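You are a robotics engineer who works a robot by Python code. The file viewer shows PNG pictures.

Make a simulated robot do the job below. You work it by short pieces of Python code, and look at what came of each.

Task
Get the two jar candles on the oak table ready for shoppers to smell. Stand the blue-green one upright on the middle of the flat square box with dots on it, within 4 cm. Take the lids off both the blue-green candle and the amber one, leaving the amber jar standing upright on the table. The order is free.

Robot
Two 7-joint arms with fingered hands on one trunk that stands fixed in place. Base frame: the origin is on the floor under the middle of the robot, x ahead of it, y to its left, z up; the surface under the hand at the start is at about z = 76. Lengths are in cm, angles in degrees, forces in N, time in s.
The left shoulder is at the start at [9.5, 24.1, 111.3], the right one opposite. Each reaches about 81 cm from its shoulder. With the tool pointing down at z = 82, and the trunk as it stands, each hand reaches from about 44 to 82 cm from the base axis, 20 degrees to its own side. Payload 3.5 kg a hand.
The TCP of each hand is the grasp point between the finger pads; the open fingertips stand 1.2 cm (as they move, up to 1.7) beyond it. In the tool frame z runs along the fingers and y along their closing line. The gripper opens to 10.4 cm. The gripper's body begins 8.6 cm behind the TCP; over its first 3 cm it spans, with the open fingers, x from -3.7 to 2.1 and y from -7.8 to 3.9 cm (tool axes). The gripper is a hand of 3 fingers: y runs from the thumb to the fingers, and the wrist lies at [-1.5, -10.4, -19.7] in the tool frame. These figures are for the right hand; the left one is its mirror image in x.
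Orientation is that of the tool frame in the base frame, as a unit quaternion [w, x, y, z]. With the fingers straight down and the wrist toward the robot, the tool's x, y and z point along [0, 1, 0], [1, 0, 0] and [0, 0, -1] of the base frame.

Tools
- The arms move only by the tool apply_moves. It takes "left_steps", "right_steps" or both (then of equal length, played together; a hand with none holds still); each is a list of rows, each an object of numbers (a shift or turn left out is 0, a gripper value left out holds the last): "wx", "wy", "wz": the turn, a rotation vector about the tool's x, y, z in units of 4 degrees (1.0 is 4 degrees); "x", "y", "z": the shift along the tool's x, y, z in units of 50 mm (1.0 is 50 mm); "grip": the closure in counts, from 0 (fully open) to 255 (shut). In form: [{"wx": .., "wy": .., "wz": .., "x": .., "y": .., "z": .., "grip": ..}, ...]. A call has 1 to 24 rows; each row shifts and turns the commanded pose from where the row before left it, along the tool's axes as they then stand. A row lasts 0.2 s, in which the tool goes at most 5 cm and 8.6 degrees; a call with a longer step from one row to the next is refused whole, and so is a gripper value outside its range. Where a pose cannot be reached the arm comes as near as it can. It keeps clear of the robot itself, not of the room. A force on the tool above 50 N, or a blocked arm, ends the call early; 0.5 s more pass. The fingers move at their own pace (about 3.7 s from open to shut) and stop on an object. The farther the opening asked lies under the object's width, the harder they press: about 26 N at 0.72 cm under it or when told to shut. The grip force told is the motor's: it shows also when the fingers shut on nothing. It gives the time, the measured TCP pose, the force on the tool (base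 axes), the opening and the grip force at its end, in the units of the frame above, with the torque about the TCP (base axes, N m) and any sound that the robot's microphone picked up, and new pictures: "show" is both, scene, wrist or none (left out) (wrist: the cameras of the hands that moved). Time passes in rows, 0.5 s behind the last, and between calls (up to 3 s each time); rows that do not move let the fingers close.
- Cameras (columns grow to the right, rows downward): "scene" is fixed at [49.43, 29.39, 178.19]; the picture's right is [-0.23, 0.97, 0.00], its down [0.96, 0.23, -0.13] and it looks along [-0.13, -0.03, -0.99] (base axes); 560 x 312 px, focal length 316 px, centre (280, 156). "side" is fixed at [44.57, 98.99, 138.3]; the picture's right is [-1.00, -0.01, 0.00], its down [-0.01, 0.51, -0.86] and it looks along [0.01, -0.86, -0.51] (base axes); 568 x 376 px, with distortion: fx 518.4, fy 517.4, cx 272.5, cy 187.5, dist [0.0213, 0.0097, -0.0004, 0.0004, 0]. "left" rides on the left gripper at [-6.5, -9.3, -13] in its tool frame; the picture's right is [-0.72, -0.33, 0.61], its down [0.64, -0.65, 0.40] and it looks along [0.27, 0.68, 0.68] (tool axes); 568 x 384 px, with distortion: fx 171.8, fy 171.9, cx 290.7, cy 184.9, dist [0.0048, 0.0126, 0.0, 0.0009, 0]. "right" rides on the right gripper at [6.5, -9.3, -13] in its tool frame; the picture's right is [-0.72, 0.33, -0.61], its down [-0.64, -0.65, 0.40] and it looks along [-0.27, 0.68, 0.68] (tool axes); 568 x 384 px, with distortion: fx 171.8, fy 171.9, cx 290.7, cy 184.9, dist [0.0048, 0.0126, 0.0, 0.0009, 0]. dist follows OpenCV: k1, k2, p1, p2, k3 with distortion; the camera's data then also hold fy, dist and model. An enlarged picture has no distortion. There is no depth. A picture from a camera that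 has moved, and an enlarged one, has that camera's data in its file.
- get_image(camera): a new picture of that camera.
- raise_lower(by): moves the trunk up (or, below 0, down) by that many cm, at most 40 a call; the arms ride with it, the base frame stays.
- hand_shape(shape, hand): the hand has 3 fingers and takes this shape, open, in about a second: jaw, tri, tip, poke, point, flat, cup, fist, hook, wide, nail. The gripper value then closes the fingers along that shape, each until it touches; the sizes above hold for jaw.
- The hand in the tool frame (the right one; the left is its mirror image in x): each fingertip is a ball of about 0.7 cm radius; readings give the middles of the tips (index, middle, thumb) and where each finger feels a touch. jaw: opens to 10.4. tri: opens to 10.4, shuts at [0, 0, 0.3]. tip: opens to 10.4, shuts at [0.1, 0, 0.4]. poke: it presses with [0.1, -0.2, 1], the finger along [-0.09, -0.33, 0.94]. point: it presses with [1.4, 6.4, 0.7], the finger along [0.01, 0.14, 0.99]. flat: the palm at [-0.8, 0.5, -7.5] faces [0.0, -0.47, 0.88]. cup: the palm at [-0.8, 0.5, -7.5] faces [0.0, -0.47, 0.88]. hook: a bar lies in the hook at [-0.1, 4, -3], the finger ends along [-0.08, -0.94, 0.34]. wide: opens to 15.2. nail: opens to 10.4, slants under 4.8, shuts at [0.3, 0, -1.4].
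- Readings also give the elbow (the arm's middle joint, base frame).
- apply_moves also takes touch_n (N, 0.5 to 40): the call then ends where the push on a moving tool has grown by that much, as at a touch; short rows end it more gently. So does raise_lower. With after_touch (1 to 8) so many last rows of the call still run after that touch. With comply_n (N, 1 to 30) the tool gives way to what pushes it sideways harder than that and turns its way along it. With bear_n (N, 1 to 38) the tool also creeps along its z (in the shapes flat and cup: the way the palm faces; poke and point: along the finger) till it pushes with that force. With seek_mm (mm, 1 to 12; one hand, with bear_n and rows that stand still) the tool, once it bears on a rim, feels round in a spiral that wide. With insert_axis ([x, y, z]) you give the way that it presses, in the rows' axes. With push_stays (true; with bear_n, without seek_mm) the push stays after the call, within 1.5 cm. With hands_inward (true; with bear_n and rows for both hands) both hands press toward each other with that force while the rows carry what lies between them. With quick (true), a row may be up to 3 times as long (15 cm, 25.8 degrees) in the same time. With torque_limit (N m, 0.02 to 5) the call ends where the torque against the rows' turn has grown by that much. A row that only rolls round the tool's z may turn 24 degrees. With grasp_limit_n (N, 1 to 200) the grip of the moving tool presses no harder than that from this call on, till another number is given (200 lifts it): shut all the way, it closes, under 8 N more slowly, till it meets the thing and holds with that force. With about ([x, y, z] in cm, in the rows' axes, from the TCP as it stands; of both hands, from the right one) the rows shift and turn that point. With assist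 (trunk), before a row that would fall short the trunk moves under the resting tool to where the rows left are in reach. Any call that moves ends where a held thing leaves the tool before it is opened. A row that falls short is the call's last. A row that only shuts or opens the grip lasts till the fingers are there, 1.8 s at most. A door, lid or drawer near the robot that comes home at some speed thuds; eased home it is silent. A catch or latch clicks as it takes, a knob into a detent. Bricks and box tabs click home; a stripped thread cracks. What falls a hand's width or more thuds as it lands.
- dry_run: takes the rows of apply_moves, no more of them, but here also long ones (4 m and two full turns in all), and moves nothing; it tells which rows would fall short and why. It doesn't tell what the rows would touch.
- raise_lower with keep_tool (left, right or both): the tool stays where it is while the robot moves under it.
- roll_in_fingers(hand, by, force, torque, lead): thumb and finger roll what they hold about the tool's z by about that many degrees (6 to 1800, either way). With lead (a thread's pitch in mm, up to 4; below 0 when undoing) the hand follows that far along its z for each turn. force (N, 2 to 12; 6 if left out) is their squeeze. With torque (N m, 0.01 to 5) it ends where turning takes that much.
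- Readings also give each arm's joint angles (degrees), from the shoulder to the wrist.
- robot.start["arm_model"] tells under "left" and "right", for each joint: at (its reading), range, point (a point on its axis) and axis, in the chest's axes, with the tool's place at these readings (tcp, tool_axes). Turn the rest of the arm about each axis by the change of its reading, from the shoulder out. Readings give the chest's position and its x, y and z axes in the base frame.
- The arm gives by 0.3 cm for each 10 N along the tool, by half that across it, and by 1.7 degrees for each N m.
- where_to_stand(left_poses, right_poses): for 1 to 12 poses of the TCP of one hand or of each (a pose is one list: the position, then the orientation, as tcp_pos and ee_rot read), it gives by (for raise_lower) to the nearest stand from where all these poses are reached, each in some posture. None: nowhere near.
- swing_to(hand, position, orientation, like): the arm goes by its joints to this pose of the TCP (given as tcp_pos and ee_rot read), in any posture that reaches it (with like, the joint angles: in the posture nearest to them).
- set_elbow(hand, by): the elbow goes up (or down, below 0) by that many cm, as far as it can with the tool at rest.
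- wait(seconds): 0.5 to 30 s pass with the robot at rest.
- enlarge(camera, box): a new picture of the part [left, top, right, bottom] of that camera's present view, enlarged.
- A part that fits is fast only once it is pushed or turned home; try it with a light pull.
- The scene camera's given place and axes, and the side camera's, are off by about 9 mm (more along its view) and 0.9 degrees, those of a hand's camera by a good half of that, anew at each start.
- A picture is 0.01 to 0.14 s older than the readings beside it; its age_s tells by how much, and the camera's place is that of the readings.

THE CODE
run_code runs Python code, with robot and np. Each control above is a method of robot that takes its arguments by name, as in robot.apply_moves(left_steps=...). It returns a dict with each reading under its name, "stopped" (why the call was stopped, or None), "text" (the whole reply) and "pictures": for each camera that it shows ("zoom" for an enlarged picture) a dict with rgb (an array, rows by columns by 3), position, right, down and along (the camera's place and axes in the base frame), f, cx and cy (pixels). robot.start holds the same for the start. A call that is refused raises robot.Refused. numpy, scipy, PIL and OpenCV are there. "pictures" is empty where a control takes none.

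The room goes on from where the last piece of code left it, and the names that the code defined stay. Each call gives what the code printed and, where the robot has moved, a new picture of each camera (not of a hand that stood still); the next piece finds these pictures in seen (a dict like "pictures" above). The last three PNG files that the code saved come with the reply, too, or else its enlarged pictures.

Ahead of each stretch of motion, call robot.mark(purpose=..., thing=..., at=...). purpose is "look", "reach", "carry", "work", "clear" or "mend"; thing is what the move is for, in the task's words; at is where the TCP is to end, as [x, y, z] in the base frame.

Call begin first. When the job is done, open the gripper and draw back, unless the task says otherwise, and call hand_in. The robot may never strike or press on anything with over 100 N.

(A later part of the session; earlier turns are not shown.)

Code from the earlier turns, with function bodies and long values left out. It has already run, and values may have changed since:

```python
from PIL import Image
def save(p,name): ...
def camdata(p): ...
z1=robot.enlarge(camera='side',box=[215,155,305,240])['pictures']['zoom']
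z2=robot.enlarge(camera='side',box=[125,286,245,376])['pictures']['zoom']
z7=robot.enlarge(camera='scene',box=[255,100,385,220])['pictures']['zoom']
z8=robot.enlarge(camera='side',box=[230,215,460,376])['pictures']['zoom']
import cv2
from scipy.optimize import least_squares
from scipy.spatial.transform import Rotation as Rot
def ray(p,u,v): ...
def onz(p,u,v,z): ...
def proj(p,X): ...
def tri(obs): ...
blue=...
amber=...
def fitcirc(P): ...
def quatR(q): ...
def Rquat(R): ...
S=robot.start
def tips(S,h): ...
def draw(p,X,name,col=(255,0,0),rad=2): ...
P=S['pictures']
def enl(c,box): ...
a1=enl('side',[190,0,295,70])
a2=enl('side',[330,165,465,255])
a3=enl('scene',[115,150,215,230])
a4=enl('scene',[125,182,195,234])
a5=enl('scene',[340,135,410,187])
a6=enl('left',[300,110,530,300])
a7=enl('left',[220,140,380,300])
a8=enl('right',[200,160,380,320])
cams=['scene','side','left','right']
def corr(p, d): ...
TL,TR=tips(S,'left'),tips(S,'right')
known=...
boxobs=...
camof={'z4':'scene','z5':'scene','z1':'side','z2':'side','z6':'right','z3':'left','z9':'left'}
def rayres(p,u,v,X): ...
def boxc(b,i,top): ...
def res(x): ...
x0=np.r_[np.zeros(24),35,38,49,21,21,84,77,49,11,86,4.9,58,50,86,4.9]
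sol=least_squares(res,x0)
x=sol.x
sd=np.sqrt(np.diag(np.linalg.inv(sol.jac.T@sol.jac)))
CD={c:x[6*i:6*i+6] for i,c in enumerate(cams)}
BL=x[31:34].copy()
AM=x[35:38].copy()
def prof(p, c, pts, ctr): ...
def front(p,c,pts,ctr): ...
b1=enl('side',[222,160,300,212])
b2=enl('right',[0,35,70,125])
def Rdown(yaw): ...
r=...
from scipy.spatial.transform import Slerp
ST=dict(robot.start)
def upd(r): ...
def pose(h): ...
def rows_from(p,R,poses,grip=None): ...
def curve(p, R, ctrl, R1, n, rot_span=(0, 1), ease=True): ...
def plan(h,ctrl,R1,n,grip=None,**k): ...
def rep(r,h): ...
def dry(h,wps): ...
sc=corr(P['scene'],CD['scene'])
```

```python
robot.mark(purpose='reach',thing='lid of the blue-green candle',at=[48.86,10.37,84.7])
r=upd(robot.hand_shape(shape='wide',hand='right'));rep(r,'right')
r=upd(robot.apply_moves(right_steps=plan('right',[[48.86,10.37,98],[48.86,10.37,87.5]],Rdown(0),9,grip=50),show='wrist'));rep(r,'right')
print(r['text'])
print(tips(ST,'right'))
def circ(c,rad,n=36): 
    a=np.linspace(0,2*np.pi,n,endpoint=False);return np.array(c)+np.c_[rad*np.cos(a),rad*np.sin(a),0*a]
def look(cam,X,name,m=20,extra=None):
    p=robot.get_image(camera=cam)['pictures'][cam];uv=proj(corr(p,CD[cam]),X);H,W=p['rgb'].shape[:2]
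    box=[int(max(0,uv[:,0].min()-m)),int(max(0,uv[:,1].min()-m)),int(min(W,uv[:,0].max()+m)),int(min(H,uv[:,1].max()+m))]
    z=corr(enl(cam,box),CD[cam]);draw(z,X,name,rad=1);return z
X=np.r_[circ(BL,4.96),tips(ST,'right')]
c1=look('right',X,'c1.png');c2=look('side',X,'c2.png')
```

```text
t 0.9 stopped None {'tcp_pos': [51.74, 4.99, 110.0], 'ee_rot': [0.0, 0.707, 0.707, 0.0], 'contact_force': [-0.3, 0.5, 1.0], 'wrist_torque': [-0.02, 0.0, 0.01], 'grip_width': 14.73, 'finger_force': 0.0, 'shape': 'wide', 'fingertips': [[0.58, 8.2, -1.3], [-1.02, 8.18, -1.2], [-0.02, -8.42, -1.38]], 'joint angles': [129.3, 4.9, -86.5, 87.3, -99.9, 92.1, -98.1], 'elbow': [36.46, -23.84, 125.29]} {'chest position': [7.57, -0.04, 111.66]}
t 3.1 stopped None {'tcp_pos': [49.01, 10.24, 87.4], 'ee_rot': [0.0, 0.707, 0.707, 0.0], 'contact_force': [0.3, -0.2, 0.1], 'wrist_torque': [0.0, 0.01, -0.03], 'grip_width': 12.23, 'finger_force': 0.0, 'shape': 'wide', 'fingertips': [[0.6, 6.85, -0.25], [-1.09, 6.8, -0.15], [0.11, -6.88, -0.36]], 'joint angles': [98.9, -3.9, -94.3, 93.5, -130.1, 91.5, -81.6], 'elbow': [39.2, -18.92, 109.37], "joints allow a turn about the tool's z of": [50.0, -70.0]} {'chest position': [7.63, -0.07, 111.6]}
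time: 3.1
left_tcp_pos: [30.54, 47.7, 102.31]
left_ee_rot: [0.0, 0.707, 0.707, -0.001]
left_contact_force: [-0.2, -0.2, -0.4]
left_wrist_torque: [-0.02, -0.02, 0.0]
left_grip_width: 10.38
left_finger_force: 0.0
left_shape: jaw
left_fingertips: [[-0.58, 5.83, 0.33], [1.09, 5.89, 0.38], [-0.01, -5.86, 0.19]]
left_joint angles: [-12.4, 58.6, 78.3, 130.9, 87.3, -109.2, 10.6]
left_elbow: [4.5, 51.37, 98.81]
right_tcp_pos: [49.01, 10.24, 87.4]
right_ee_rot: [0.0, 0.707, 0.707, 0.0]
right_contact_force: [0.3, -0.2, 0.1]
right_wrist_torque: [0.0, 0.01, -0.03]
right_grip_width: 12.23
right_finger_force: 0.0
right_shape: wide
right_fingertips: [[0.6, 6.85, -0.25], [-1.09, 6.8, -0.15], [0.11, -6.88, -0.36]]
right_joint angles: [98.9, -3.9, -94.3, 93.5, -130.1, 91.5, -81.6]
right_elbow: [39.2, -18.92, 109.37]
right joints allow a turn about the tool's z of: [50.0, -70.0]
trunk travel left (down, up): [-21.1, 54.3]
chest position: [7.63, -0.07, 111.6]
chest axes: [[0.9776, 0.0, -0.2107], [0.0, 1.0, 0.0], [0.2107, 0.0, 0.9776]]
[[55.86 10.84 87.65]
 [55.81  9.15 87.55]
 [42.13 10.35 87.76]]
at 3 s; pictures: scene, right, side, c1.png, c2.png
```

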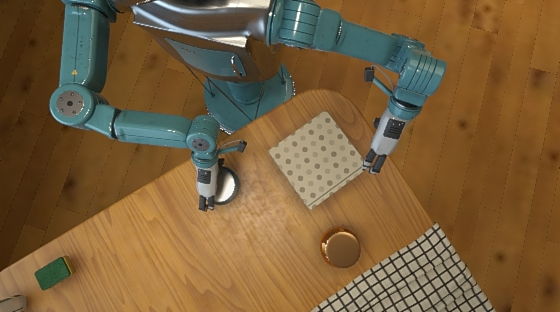

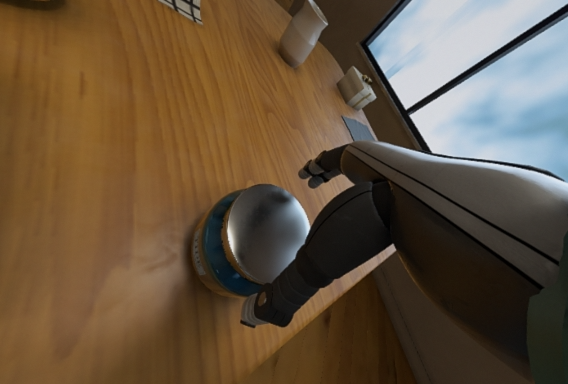

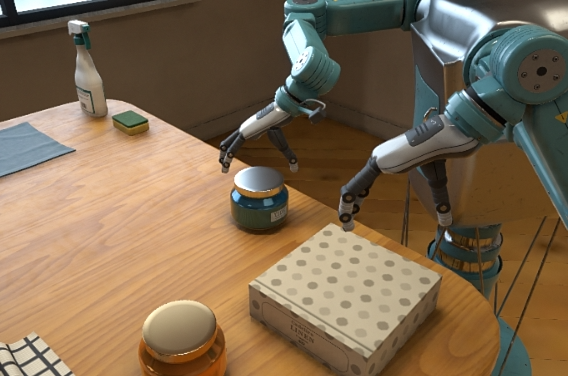

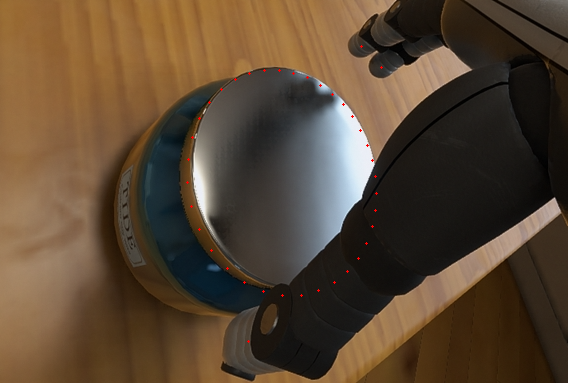

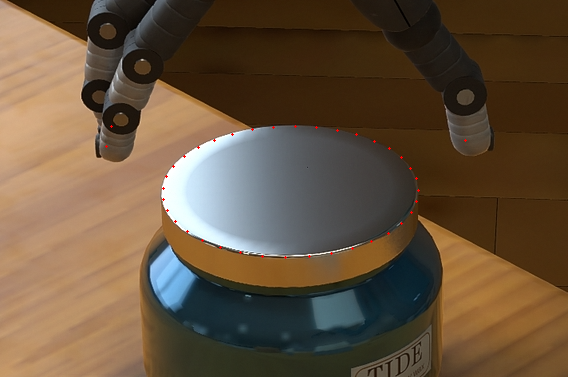

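```python
def uncorr(p,d):
    R2=np.stack([p['right'],p['down'],p['along']],1);Rc=R2@Rot.from_rotvec(np.radians(d[3:6])).as_matrix().T
    q=dict(p);q['position']=p['position']-Rc@d[:3];q['right'],q['down'],q['along']=Rc.T;return q
c1r=uncorr(c1,CD['right']);c2r=uncorr(c2,CD['side'])
Image.fromarray(c1['rgb']).resize((1136,766),Image.LANCZOS).save('c1.png')
TR2=tips(ST,'right')
c3=look('scene',np.r_[circ(BL,4.96),TR2],'c3.png',m=8);c3r=uncorr(c3,CD['scene'])
print(proj(c3,TR2),proj(c2,TR2),proj(c1,TR2)*2)
```

```text
[[253.86 274.49]
 [226.43 266.65]
 [306.88  43.68]] [[105.61 145.72]
 [111.19 126.28]
 [465.11 139.51]] [[722.75  91.4 ]
 [762.4  134.34]
 [496.64 681.02]]
at 3 s; pictures: c1.png, c3.png
```

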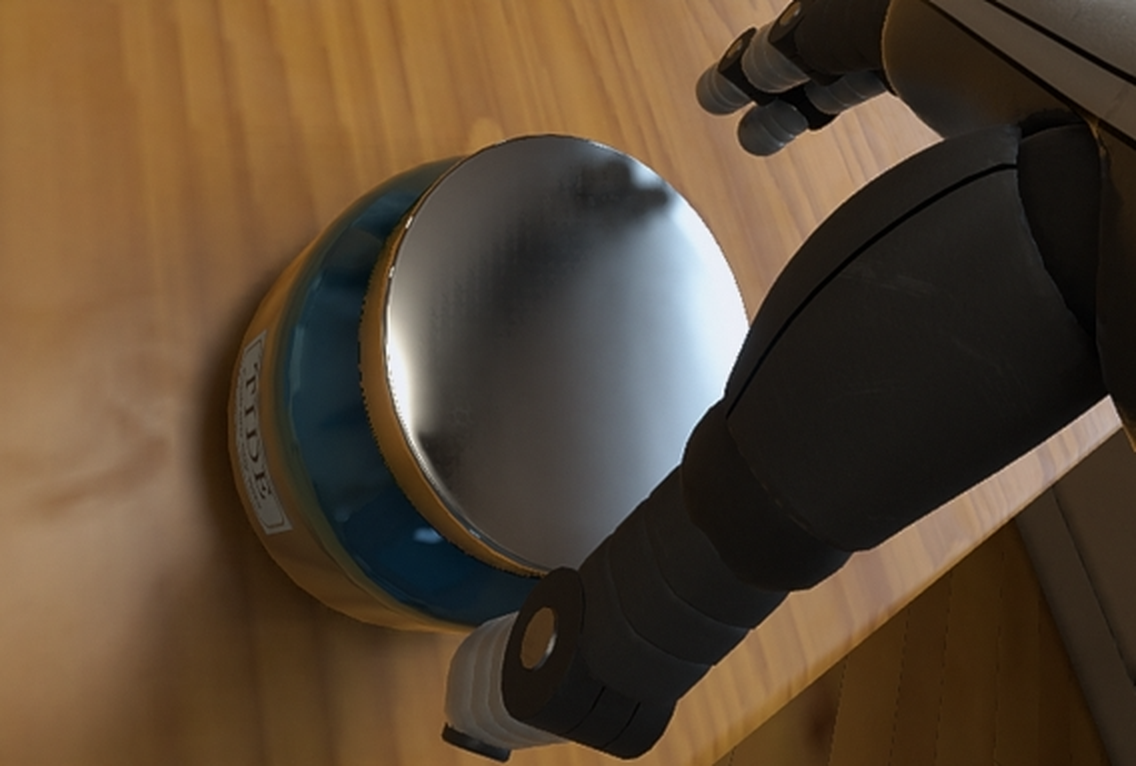

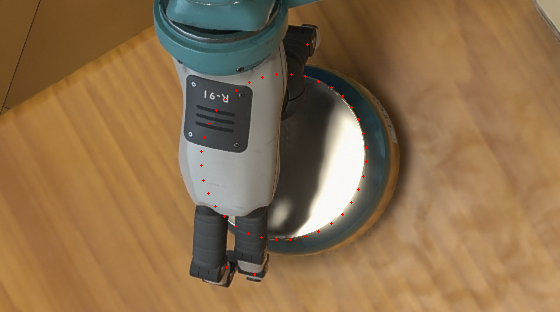

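```python
rim2=[(u/2,v/2) for u,v in[(545,134),(600,143),(650,170),(700,220),(735,283),(747,320),(490,147),(440,180),(408,222),(388,285),(385,345),(397,410),(425,473),(470,528),(520,560)]]
def res2(x):
    r=list(res(x[:39]));D={c:x[6*i:6*i+6] for i,c in enumerate(cams)};e=x[39:42];l=x[31:35]
    r+=list(e/0.2)
    pc=corr(c1r,D['right']);pc['position']=pc['position']+e
    for u,v in rim2: r.append((np.linalg.norm(onz(pc,u,v,l[2])[:2]-l[:2])-l[3])/0.08)
    for X,u,v in((TR2[0],360.5,44.5),(TR2[1],382,65),(TR2[2],248,341)): r+=list(rayres(pc,u,v,X+e)/0.1)
    for c,p,X,u,v in(('side',c2r,TR2[0],115,144),('side',c2r,TR2[2],470,137),('scene',c3r,TR2[0],256,270)): r+=list(rayres(corr(p,D[c]),u,v,X+e)/0.1)
    return np.array(r)
s2=least_squares(res2,np.r_[x,0,0,0]);x2=s2.x
print(x2[:24].reshape(4,6));print(x2[24:31],x2[31:35],x2[35:39],x2[39:],s2.cost)
print('lid in hand readings',x2[31:34]-x2[39:])
```

```text
[[ 0.3  -0.6   0.24  0.41 -0.36 -0.06]
 [-0.28  0.01 -0.58 -0.78 -0.23 -0.08]
 [ 0.56  0.49 -0.7  -0.22  0.36 -0.17]
 [ 0.11 -0.16  0.89  0.08  0.17  0.08]]
[34.17 37.42 49.42 21.81 21.77 83.13 76.37] [48.91 10.2  85.37  4.96] [58.27 49.65 85.43  4.98] [-0.23  0.04  0.06] 21.476598005768565
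lid in hand readings [49.14 10.16 85.31]
at 3 s; pictures: none, as the robot has not moved
```

```python
CD={c:x2[6*i:6*i+6] for i,c in enumerate(cams)};BL=x2[31:34].copy();AM=x2[35:38].copy();BOX=x2[24:31].copy()
rows=plan('right',[[49.08,10.28,84.9]],Rdown(0),3,grip=50)+[dict(grip=115),dict(),dict()]
r=upd(robot.apply_moves(right_steps=rows,grasp_limit_n=12));rep(r,'right');print(tips(ST,'right'))
X=np.r_[circ(BL,4.96),tips(ST,'right')]
c1=look('right',X,'c1.png');c2=look('side',X,'c2.png')
```

```text
t 5.4 stopped None {'tcp_pos': [49.11, 10.42, 84.97], 'ee_rot': [0.0, 0.706, 0.708, 0.0], 'contact_force': [2.8, -0.3, 1.8], 'mean force': [1.03, 0.05, 1.17], 'wrist_torque': [0.0, 0.05, 0.0], 'grip_width': 9.4, 'finger_force': 11.8, 'shape': 'wide', 'fingertips': [[0.6, 5.49, 0.36], [-1.06, 5.54, 0.42], [-0.01, -5.57, 0.22]], 'touch': [[0.53, 5.02, -0.32], [-0.99, 5.08, 0.43], [0.11, -5.0, -0.09]], 'joint angles': [93.5, -4.1, -93.9, 92.0, -135.4, 91.5, -83.0], 'elbow': [38.77, -19.06, 106.73], "joints allow a turn about the tool's z of": [50.0, -70.0]} {'chest position': [7.65, 0.01, 111.73]}
[[54.6  11.04 84.61]
 [54.65  9.38 84.55]
 [43.54 10.39 84.75]]
at 5 s; pictures: scene, right, side, c1.png, c2.png
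```

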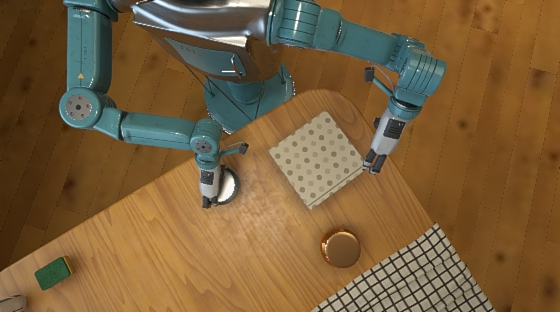

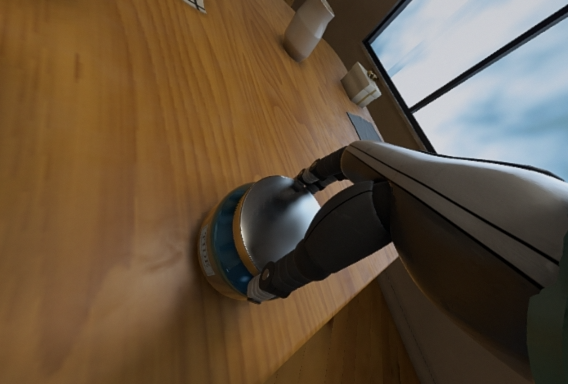

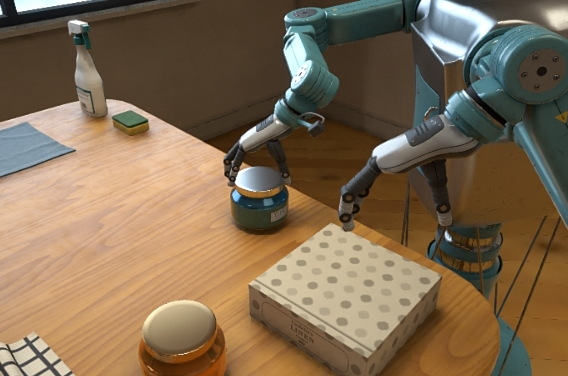

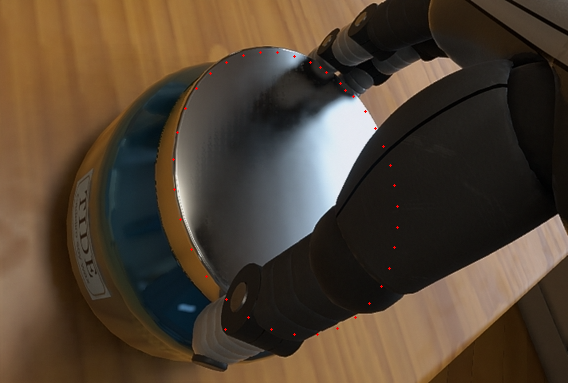

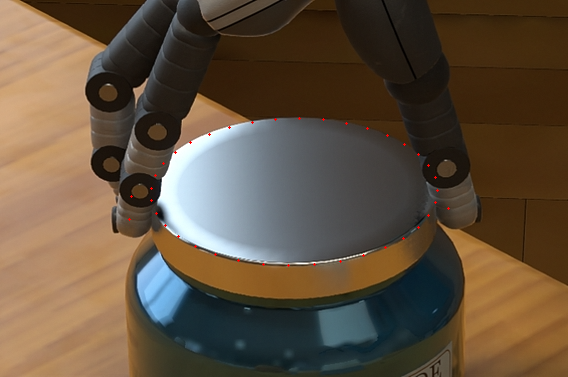

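```python
robot.mark(purpose='work',thing='lid of the blue-green candle',at=[49.1,10.4,87.4])
r=upd(robot.apply_moves(right_steps=[dict(z=-0.08)]*6,touch_n=6));rep(r,'right');print(tips(ST,'right'))
X=np.r_[circ(BL,4.96),circ(BL-[0,0,9],6),tips(ST,'right')]
c1=look('right',X,'c1.png');c2=look('side',X,'c2.png',m=8);c3=look('left',X,'c3.png',m=8)
```

```text
t 6.5 stopped stopped in row 3 (right hand): the force on the tool changed by as much as was asked; the commanded pose now lies on the row's line, as far along as the tool got {'tcp_pos': [49.04, 10.48, 85.23], 'ee_rot': [0.0, 0.707, 0.707, 0.0], 'contact_force': [0.3, -0.2, 0.5], 'wrist_torque': [0.0, 0.02, 0.03], 'grip_width': 9.36, 'finger_force': 12.3, 'shape': 'wide', 'fingertips': [[0.6, 5.49, 0.36], [-1.11, 5.4, 0.27], [-0.02, -5.68, 0.2]], 'touch': [[0.52, 4.88, -0.24], [-0.96, 4.98, 0.4], [0.11, -5.11, -0.12]], 'joint angles': [93.7, -4.2, -93.9, 92.1, -135.2, 91.6, -82.9], 'elbow': [39.04, -18.86, 106.81], "joints allow a turn about the tool's z of": [50.0, -70.0]} {'chest position': [7.63, 0.01, 111.74]}
[[54.53 11.08 84.87]
 [54.44  9.37 84.96]
 [43.36 10.46 85.03]]
at 6 s; pictures: scene, side, c1.png, c2.png, c3.png
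```

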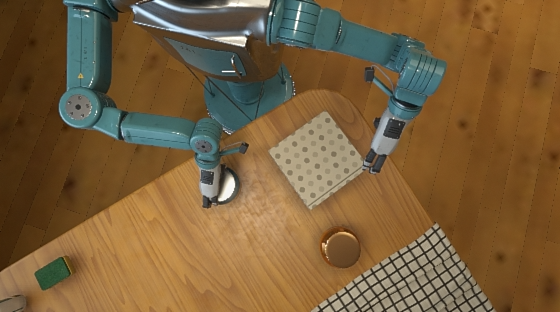

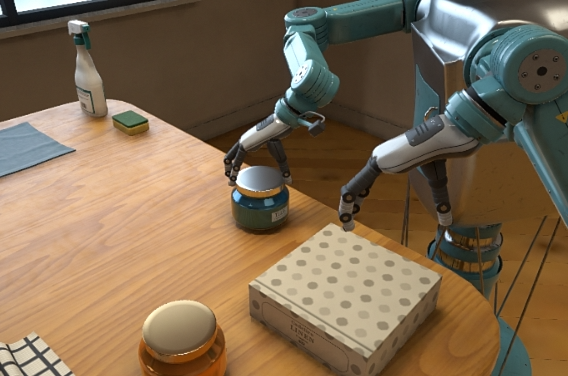

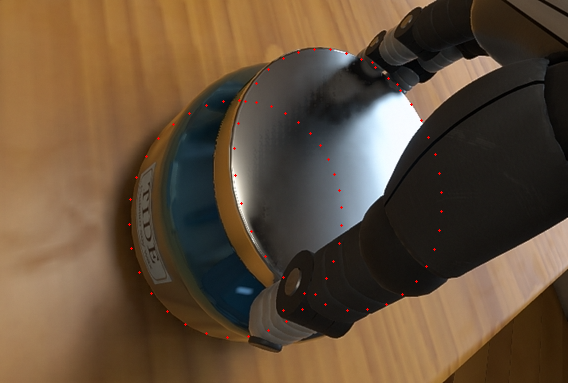

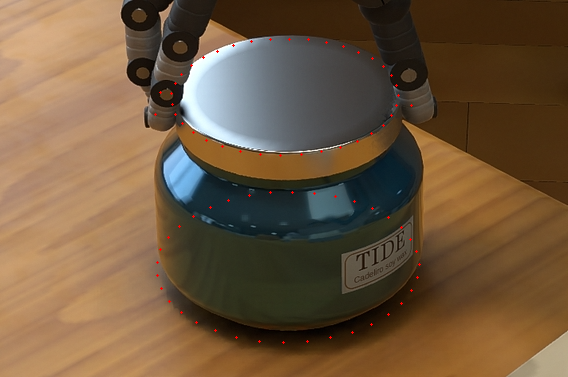

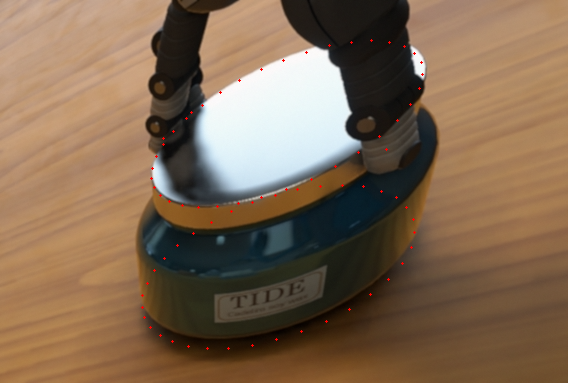

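```python
print(r['text'])
def cmp(old,cam,box,name):
    n=enl(cam,box);im=np.concatenate([old['rgb'],n['rgb']],1);Image.fromarray(im).save(name);return n
n1=cmp(z1,'side',[215,155,305,240],'c1.png')
def shift(a,b,box,s=25):
    l,t,rr,bb=box;T=a['rgb'][t:bb,l:rr];I=b['rgb'][t-s:bb+s,l-s:rr+s]
    m=cv2.matchTemplate(I,T,cv2.TM_CCOEFF_NORMED);_,v,_,loc=cv2.minMaxLoc(m);return loc[0]-s,loc[1]-s,round(v,2)
print('label',shift(z1,n1,(330,220,402,298)),'lid edge',shift(z1,n1,(230,150,350,180)))
```

```text
time: 6.5
left_tcp_pos: [30.52, 47.7, 102.32]
left_ee_rot: [0.0, 0.707, 0.707, -0.001]
left_contact_force: [-0.8, -0.1, -0.5]
left_wrist_torque: [-0.02, 0.04, -0.02]
left_grip_width: 10.38
left_finger_force: 0.0
left_shape: jaw
left_fingertips: [[-0.58, 5.83, 0.33], [1.09, 5.89, 0.38], [-0.01, -5.86, 0.19]]
left_joint angles: [-12.5, 58.4, 78.1, 131.0, 87.1, -109.0, 10.5]
left_elbow: [4.53, 51.32, 98.78]
right_tcp_pos: [49.04, 10.48, 85.23]
right_ee_rot: [0.0, 0.707, 0.707, 0.0]
right_contact_force: [0.3, -0.2, 0.5]
right_wrist_torque: [0.0, 0.02, 0.03]
right_grip_width: 9.36
right_finger_force: 12.3
right_shape: wide
right_fingertips: [[0.6, 5.49, 0.36], [-1.11, 5.4, 0.27], [-0.02, -5.68, 0.2]]
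right_touch: [[0.52, 4.88, -0.24], [-0.96, 4.98, 0.4], [0.11, -5.11, -0.12]]
right_joint angles: [93.7, -4.2, -93.9, 92.1, -135.2, 91.6, -82.9]
right_elbow: [39.04, -18.86, 106.81]
right joints allow a turn about the tool's z of: [50.0, -70.0]
trunk travel left (down, up): [-21.1, 54.3]
chest position: [7.63, 0.01, 111.74]
chest axes: [[0.9778, 0.0, -0.2094], [0.0, 1.0, 0.0], [0.2094, 0.0, 0.9778]]
heard: pop
stopped in row 3 (right hand): the force on the tool changed by as much as was asked; the commanded pose now lies on the row's line, as far along as the tool got
label (3, 0, 0.95) lid edge (5, -2, 0.92)
at 6 s; pictures: c1.png
```

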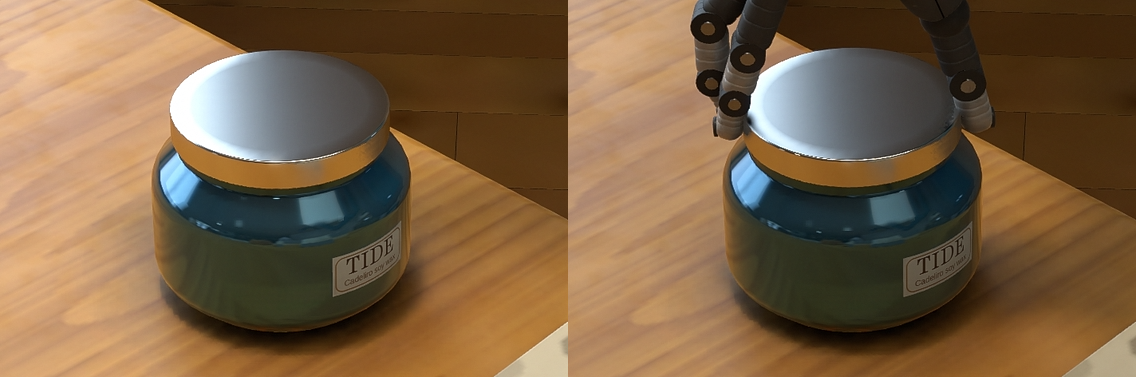

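```python
def rep(r,h):
    o='left' if h=='right' else 'right'
    print('\n'.join(l for l in r['text'].splitlines() if not l.startswith((o,'chest','trunk'))))
r=upd(robot.apply_moves(right_steps=[dict(z=-0.1)]*5,touch_n=7));rep(r,'right');print(tips(ST,'right'))
X=np.r_[circ(BL+[0,0,2.7],4.96,4),circ(BL-[0,0,9],6,8),tips(ST,'right')]
c1=look('right',X,'c1.png');c2=look('side',X,'c2.png',m=8);c3=look('left',X,'c3.png',m=8)
```

```text
time: 7.9
right_tcp_pos: [48.88, 10.25, 87.73]
right_ee_rot: [0.0, 0.707, 0.707, 0.0]
right_contact_force: [0.6, -1.2, -0.5]
right_wrist_torque: [0.03, 0.0, -0.01]
right_grip_width: 9.36
right_finger_force: 12.3
right_shape: wide
right_fingertips: [[0.6, 5.49, 0.36], [-1.11, 5.4, 0.27], [-0.02, -5.68, 0.2]]
right_touch: [[0.5, 4.97, -0.33], [-1.05, 5.01, 0.41], [0.1, -5.08, -0.1]]
right_joint angles: [96.2, -3.8, -91.6, 93.5, -132.6, 93.7, -83.6]
right_elbow: [39.1, -18.95, 108.08]
right joints allow a turn about the tool's z of: [50.0, -70.0]
[[54.37 10.85 87.37]
 [54.28  9.14 87.46]
 [43.2  10.23 87.53]]
at 8 s; pictures: scene, right, side, c1.png, c2.png, c3.png
```

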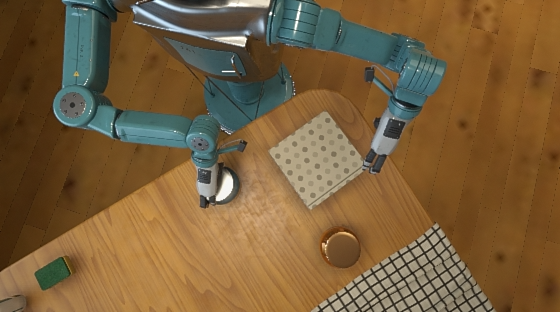

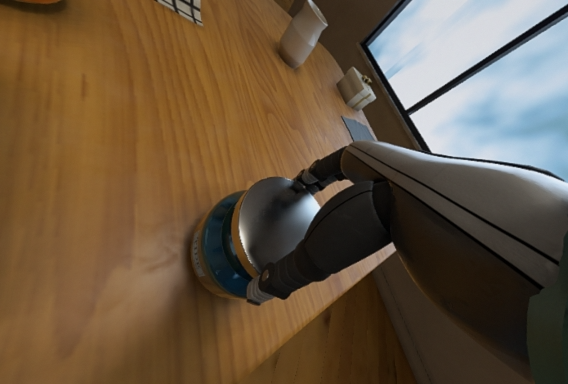

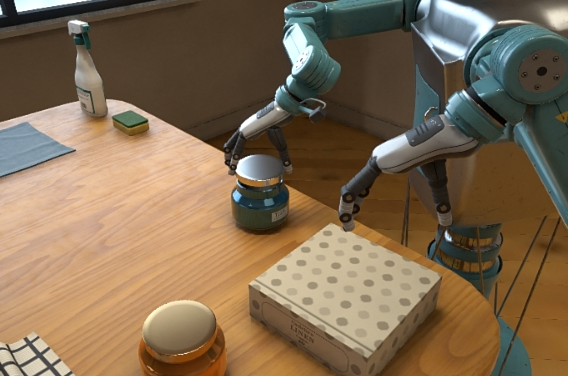

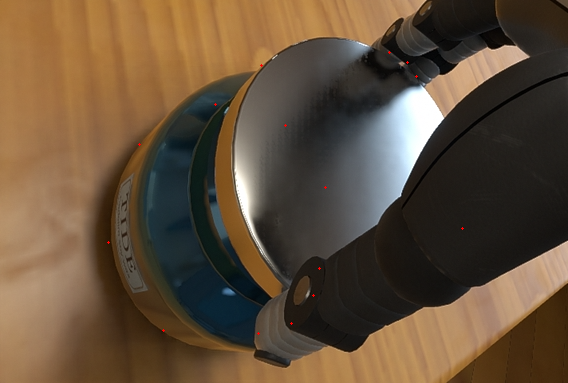

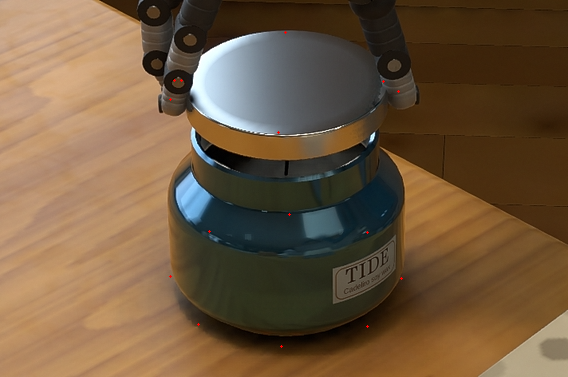

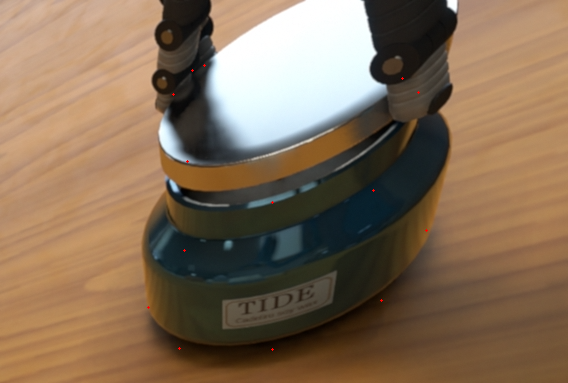

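```python
robot.mark(purpose='carry',thing='lid of the blue-green candle',at=[64,-4,77.3])
ctrl=[[51,8.2,91.5],[64,-4,93],[64,-4,78.7]]
p,R=pose('right');cv=curve(p,R,ctrl,Rdown(0),10)
for q,_ in cv: assert q[2]>87.5 or np.linalg.norm(q[:2]-BL[:2])>13,q
r=upd(robot.apply_moves(right_steps=rows_from(p,R,cv)));rep(r,'right')
if not r['stopped']:
    r=upd(robot.apply_moves(right_steps=[dict(z=0.05)]*9,touch_n=3));rep(r,'right')
p,R=pose('right');X=np.r_[circ(p,6,4),tips(ST,'right')]
c1=look('right',X,'c1.png');c2=look('side',X,'c2.png',m=8)
```

```text
time: 10.2
right_tcp_pos: [64.2, -3.9, 78.52]
right_ee_rot: [0.0, 0.707, 0.707, 0.0]
right_contact_force: [0.2, 0.2, -0.1]
right_wrist_torque: [0.01, 0.04, 0.02]
right_grip_width: 9.51
right_finger_force: 11.8
right_shape: wide
right_fingertips: [[0.61, 5.29, 0.38], [-1.13, 5.39, 0.38], [0.09, -5.78, 0.14]]
right_touch: [[0.5, 4.76, -0.16], [-1.01, 5.0, 0.44], [0.09, -5.07, -0.01]]
right_joint angles: [89.0, 13.4, -95.4, 74.2, -136.4, 64.5, -105.6]
right_elbow: [38.4, -27.88, 104.24]
right joints allow a turn about the tool's z of: [60.0, -40.0]
time: 12.4
right_tcp_pos: [63.99, -3.86, 77.34]
right_ee_rot: [0.0, 0.707, 0.707, 0.0]
right_contact_force: [-0.7, -0.4, 1.3]
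right_wrist_torque: [0.02, 0.01, 0.01]
right_grip_width: 9.54
right_finger_force: 12.0
right_shape: wide
right_fingertips: [[0.62, 5.52, 0.38], [-1.13, 5.39, 0.38], [0.0, -5.73, 0.24]]
right_touch: [[0.41, 4.95, -0.3], [-0.94, 5.1, 0.49], [-0.02, -5.07, -0.03]]
right_joint angles: [87.8, 12.9, -96.0, 73.2, -137.5, 63.3, -105.0]
right_elbow: [38.15, -27.98, 103.66]
right joints allow a turn about the tool's z of: [60.0, -40.0]
stopped in row 8 (right hand): the force on the tool changed by as much as was asked; the commanded pose now lies on the row's line, as far along as the tool got
at 12 s; pictures: scene, right, side, c1.png, c2.png
```

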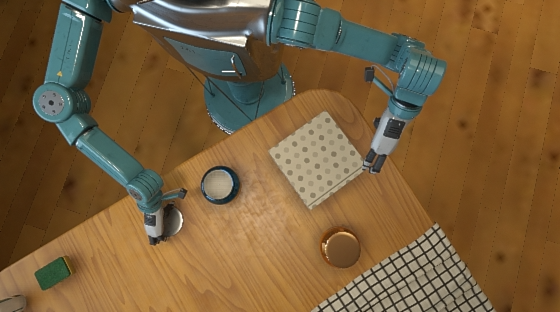

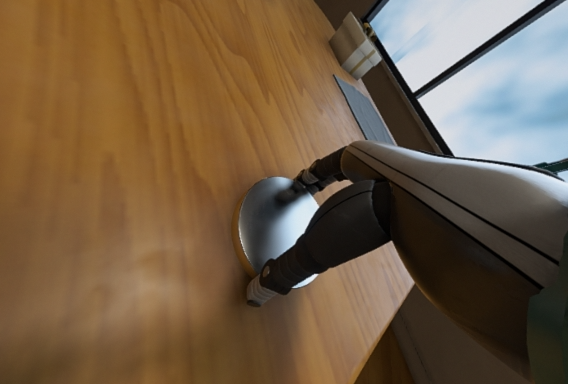

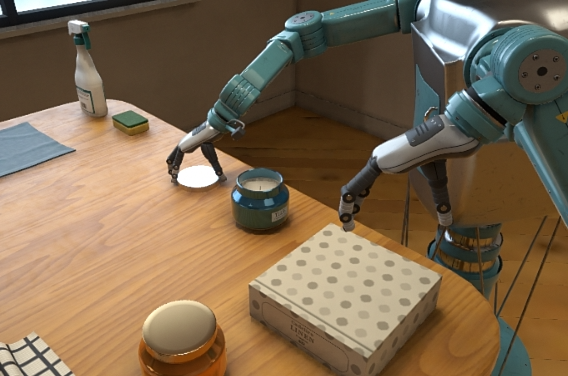

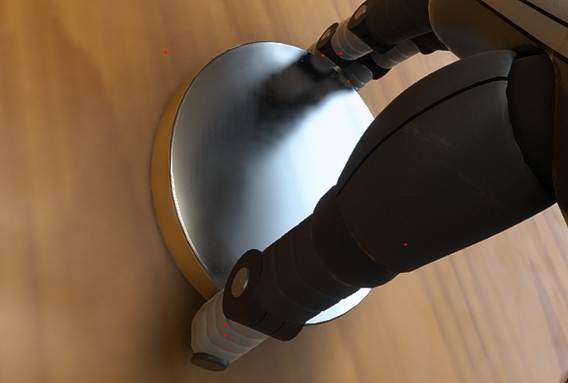

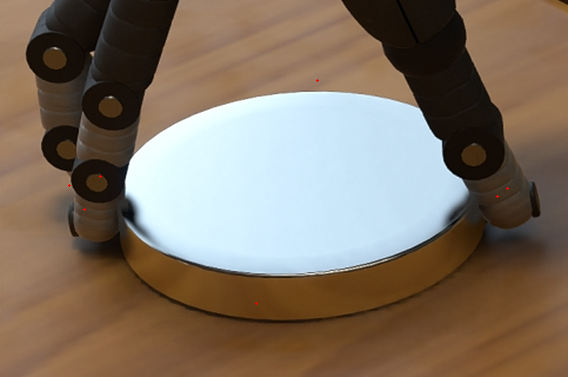

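```python
robot.mark(purpose='clear',thing='lid of the blue-green candle',at=[57,-16,93])
rows=[dict(grip=55)]+plan('right',[[64,-3.9,88],[57,-16,93]],Rdown(0),7,grip=55)
r=upd(robot.apply_moves(right_steps=rows));rep(r,'right')
d1=corr(enl('side',[215,155,305,240]),CD['side']);d2=corr(enl('scene',[190,162,250,210]),CD['scene']);d3=corr(enl('left',[410,0,540,110]),CD['left'])
X=circ([48.8,10.2,85.25],4.7,24)
for d,n in((d1,'c1'),(d2,'c2'),(d3,'c3')): draw(d,X,n+'.png',rad=1)
```

```text
time: 15.6
right_tcp_pos: [57.04, -15.97, 92.93]
right_ee_rot: [0.0, 0.706, 0.708, 0.001]
right_contact_force: [0.2, -0.7, -0.4]
right_wrist_torque: [-0.01, 0.02, -0.03]
right_grip_width: 12.11
right_finger_force: 0.0
right_shape: wide
right_fingertips: [[0.54, 6.63, -0.23], [-1.18, 6.7, -0.13], [0.0, -6.81, -0.34]]
right_joint angles: [103.0, 42.6, -88.5, 111.0, -123.5, 78.5, -108.6]
right_elbow: [33.76, -42.21, 111.76]
right joints allow a turn about the tool's z of: [150.0, -40.0]
at 16 s; pictures: scene, right, side, c1.png, c2.png, c3.png
```

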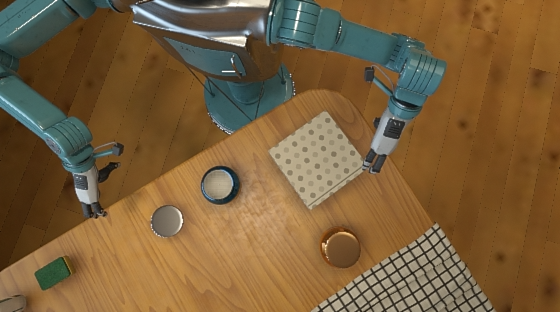

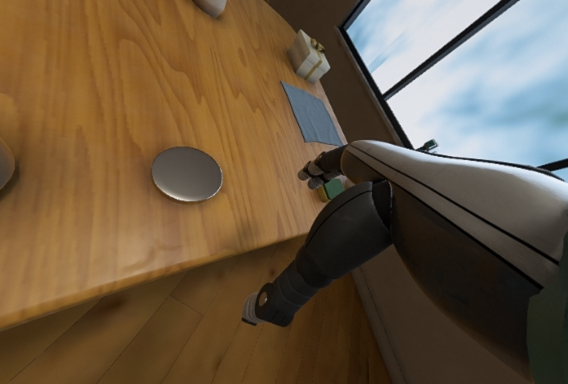

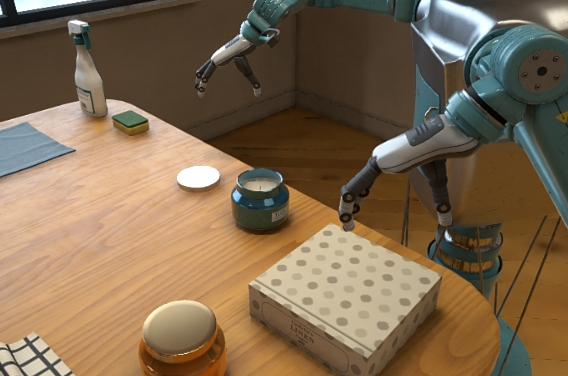

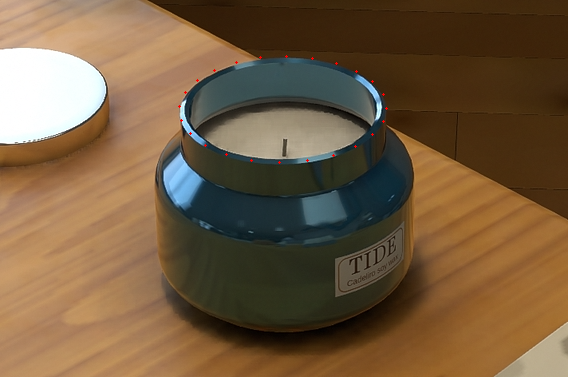

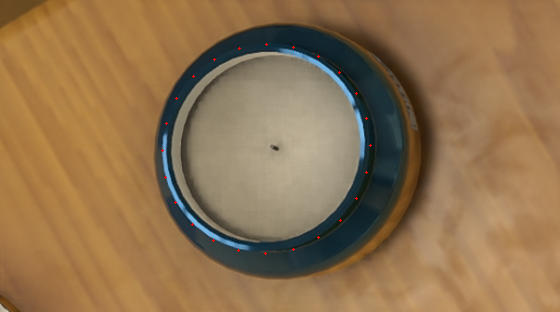

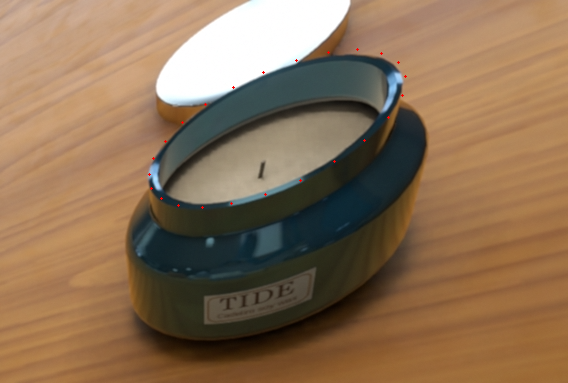

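```python
JC=np.array([48.8,10.2,85.2]);YL=-35
rows=plan('left',[[46,15,102],[48.73,10.1,99],[48.73,10.1,87.3]],Rdown(YL),14,grip=60,rot_span=(0,0.8))
d=robot.dry_run(left_steps=rows);print(d['text'])
if 'every row is in reach' in d['text']:
    robot.mark(purpose='reach',thing='blue-green candle',at=[48.73,10.1,84.6])
    r=upd(robot.hand_shape(shape='wide',hand='left'))
    r=upd(robot.apply_moves(left_steps=rows));rep(r,'left');print(tips(ST,'left'))
    X=np.r_[circ(JC,4.63,24),tips(ST,'left')]
    c1=look('left',X,'c1.png');c2=look('side',X,'c2.png');c3=look('scene',X,'c3.png',m=8)
```

```text
every row is in reach
left fingertips at the last pose, as now bent (base frame): [[53.3, 6.3, 86.9], [54.4, 7.7, 86.8], [44.1, 13.6, 87.0]]
time: 19.8
left_tcp_pos: [48.83, 10.26, 87.2]
left_ee_rot: [-0.001, 0.886, 0.463, 0.0]
left_contact_force: [-0.3, 0.4, 0.7]
left_wrist_torque: [0.0, 0.01, -0.01]
left_grip_width: 11.46
left_finger_force: 0.1
left_shape: wide
left_fingertips: [[-0.61, 6.43, 0.1], [1.11, 6.44, 0.06], [-0.03, -6.64, -0.12]]
left_joint angles: [-55.6, 141.1, 54.3, 122.9, 55.5, -41.1, 67.3]
left_elbow: [33.02, 41.19, 119.27]
left joints allow a turn about the tool's z of: [20.0, -30.0]
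[[53.76  6.09 87.09]
 [54.75  7.49 87.13]
 [43.36 14.03 87.33]]
at 20 s; pictures: scene, left, side, c1.png, c2.png, c3.png
```

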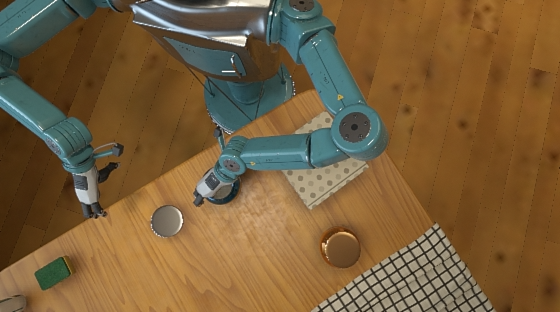

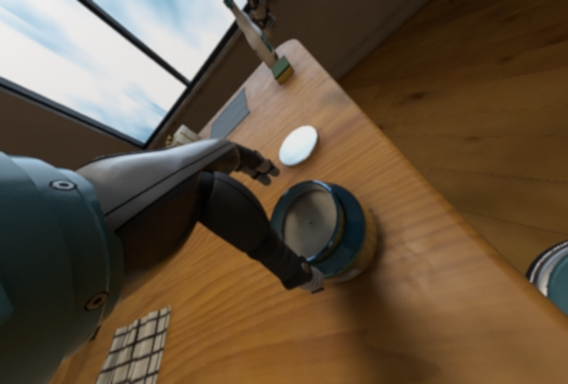

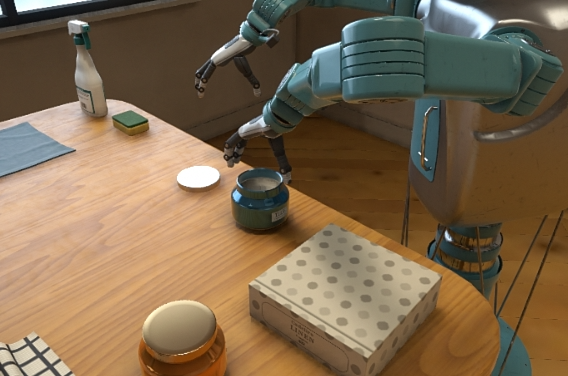

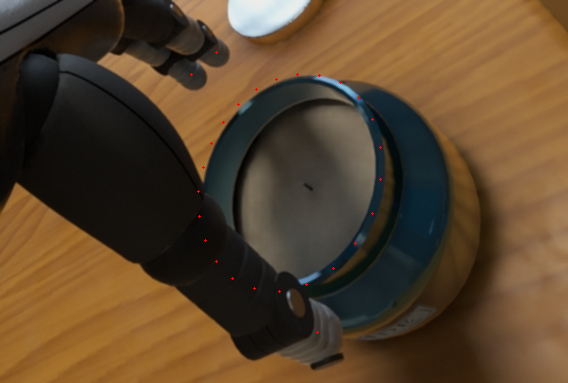

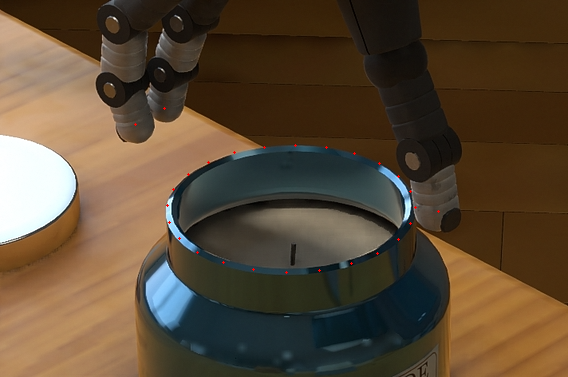

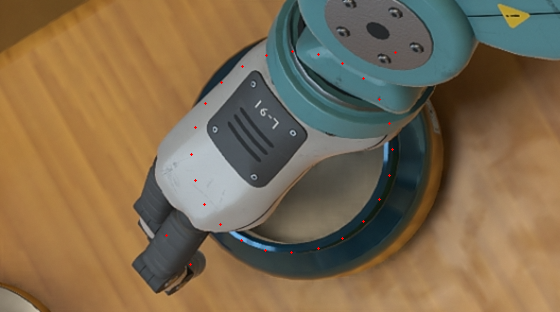

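```python
dry('left',[([48.68,10.12,84.6],YL),([48.68,10.12,94],YL),([41,24,95],YL),([34.1,37.3,94],YL),([34.1,37.3,91],YL),([34.1,37.3,96],YL),([46,43,97],0),([58.22,49.63,92],30),([58.22,49.63,84.8],30),([58.22,49.63,90],30),([62,33,86],15),([62,33,77],15),([58,33,95],15)])
rows=plan('left',[[48.68,10.12,84.6]],Rdown(YL),3,grip=60)+[dict(grip=135),dict(),dict()]
r=upd(robot.apply_moves(left_steps=rows,grasp_limit_n=26));rep(r,'left');print(tips(ST,'left'))
X=np.r_[circ(JC,4.63,24),tips(ST,'left')]
c1=look('left',X,'c1.png');c2=look('side',X,'c2.png')
```

```text
every row is in reach
left fingertips at the last pose, as now bent (base frame): [[64.5, 33.9, 95.0], [64.1, 35.6, 94.9], [51.7, 31.2, 95.1]]
time: 22.5
left_tcp_pos: [48.8, 9.96, 84.78]
left_ee_rot: [-0.003, 0.886, 0.463, 0.0]
left_contact_force: [1.5, -1.0, 0.6]
left_mean force: [1.56, -1.72, 0.94]
left_wrist_torque: [0.14, 0.12, 0.02]
left_grip_width: 8.62
left_finger_force: 25.9
left_shape: wide
left_fingertips: [[-0.59, 4.63, 0.44], [1.07, 4.65, 0.44], [-0.09, -5.23, 0.36]]
left_touch: [[-0.63, 4.26, 0.31], [1.15, 4.16, 0.43], [-0.08, -4.74, -0.35]]
left_joint angles: [-59.9, 142.1, 54.0, 122.0, 49.9, -41.3, 70.4]
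left_elbow: [33.79, 40.97, 117.83]
left joints allow a turn about the tool's z of: [20.0, -20.0]
[[52.26  6.83 84.31]
 [53.23  8.19 84.32]
 [44.45 12.87 84.45]]
at 23 s; pictures: scene, left, side, c1.png, c2.png
```

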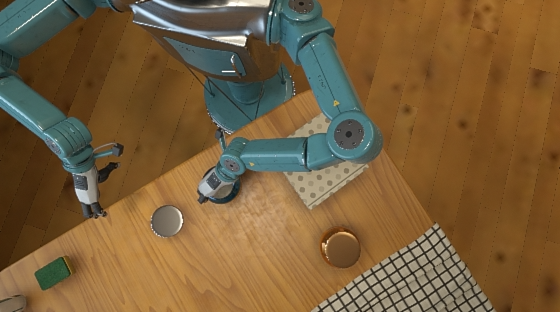

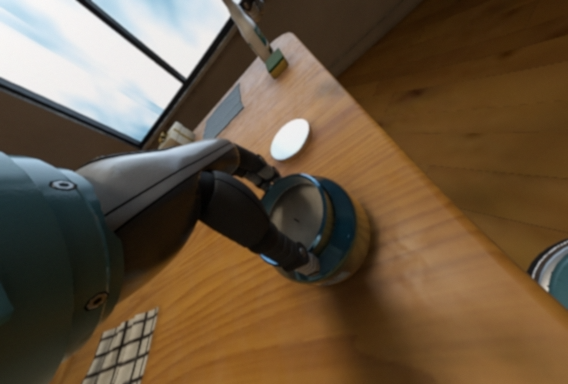

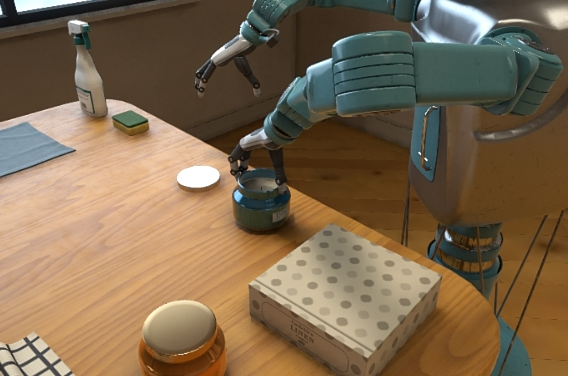

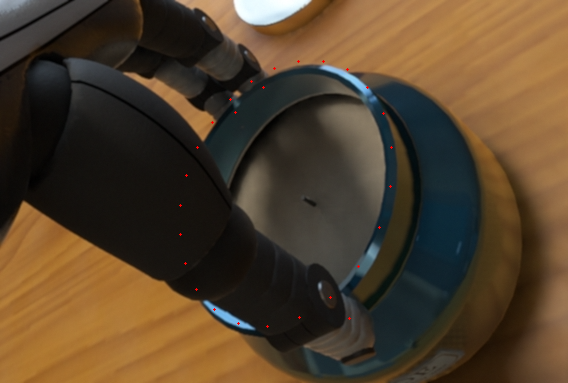

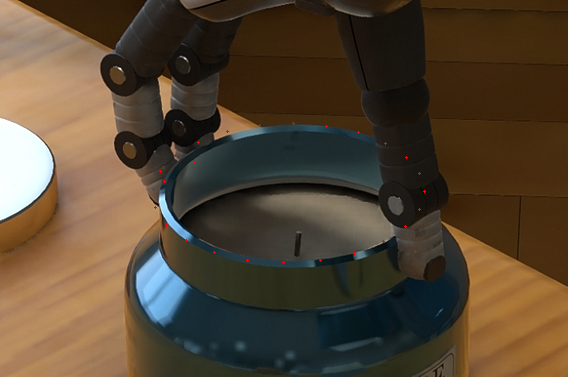

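```python
robot.mark(purpose='carry',thing='blue-green candle',at=[34.3,37.2,91.5])
g0=enl('left',[250,160,390,300])
r=upd(robot.apply_moves(left_steps=[dict(z=-0.08),dict(z=-0.14),dict(z=-0.2)]));rep(r,'left');print(tips(ST,'left'))
g1=cmp(g0,'left',[250,160,390,300],'c1.png')
n1=cmp(d1,'side',[215,155,305,240],'c2.png')
```

```text
time: 23.6
left_tcp_pos: [48.76, 10.02, 86.7]
left_ee_rot: [0.0, 0.888, 0.46, 0.002]
left_contact_force: [0.3, 0.1, -7.6]
left_wrist_torque: [-0.04, 0.01, -0.01]
left_grip_width: 8.58
left_finger_force: 25.4
left_shape: wide
left_fingertips: [[-0.59, 4.63, 0.44], [1.13, 4.61, 0.38], [-0.09, -5.23, 0.36]]
left_touch: [[-0.67, 4.32, 0.4], [1.1, 4.16, 0.38], [-0.05, -4.79, -0.29]]
left_joint angles: [-56.3, 141.4, 54.0, 123.4, 53.3, -41.0, 68.7]
left_elbow: [33.33, 41.23, 119.13]
left joints allow a turn about the tool's z of: [20.0, -30.0]
[[52.2   6.87 86.27]
 [53.18  8.28 86.33]
 [44.44 12.96 86.33]]
at 24 s; pictures: scene, left, side, c1.png, c2.png
```

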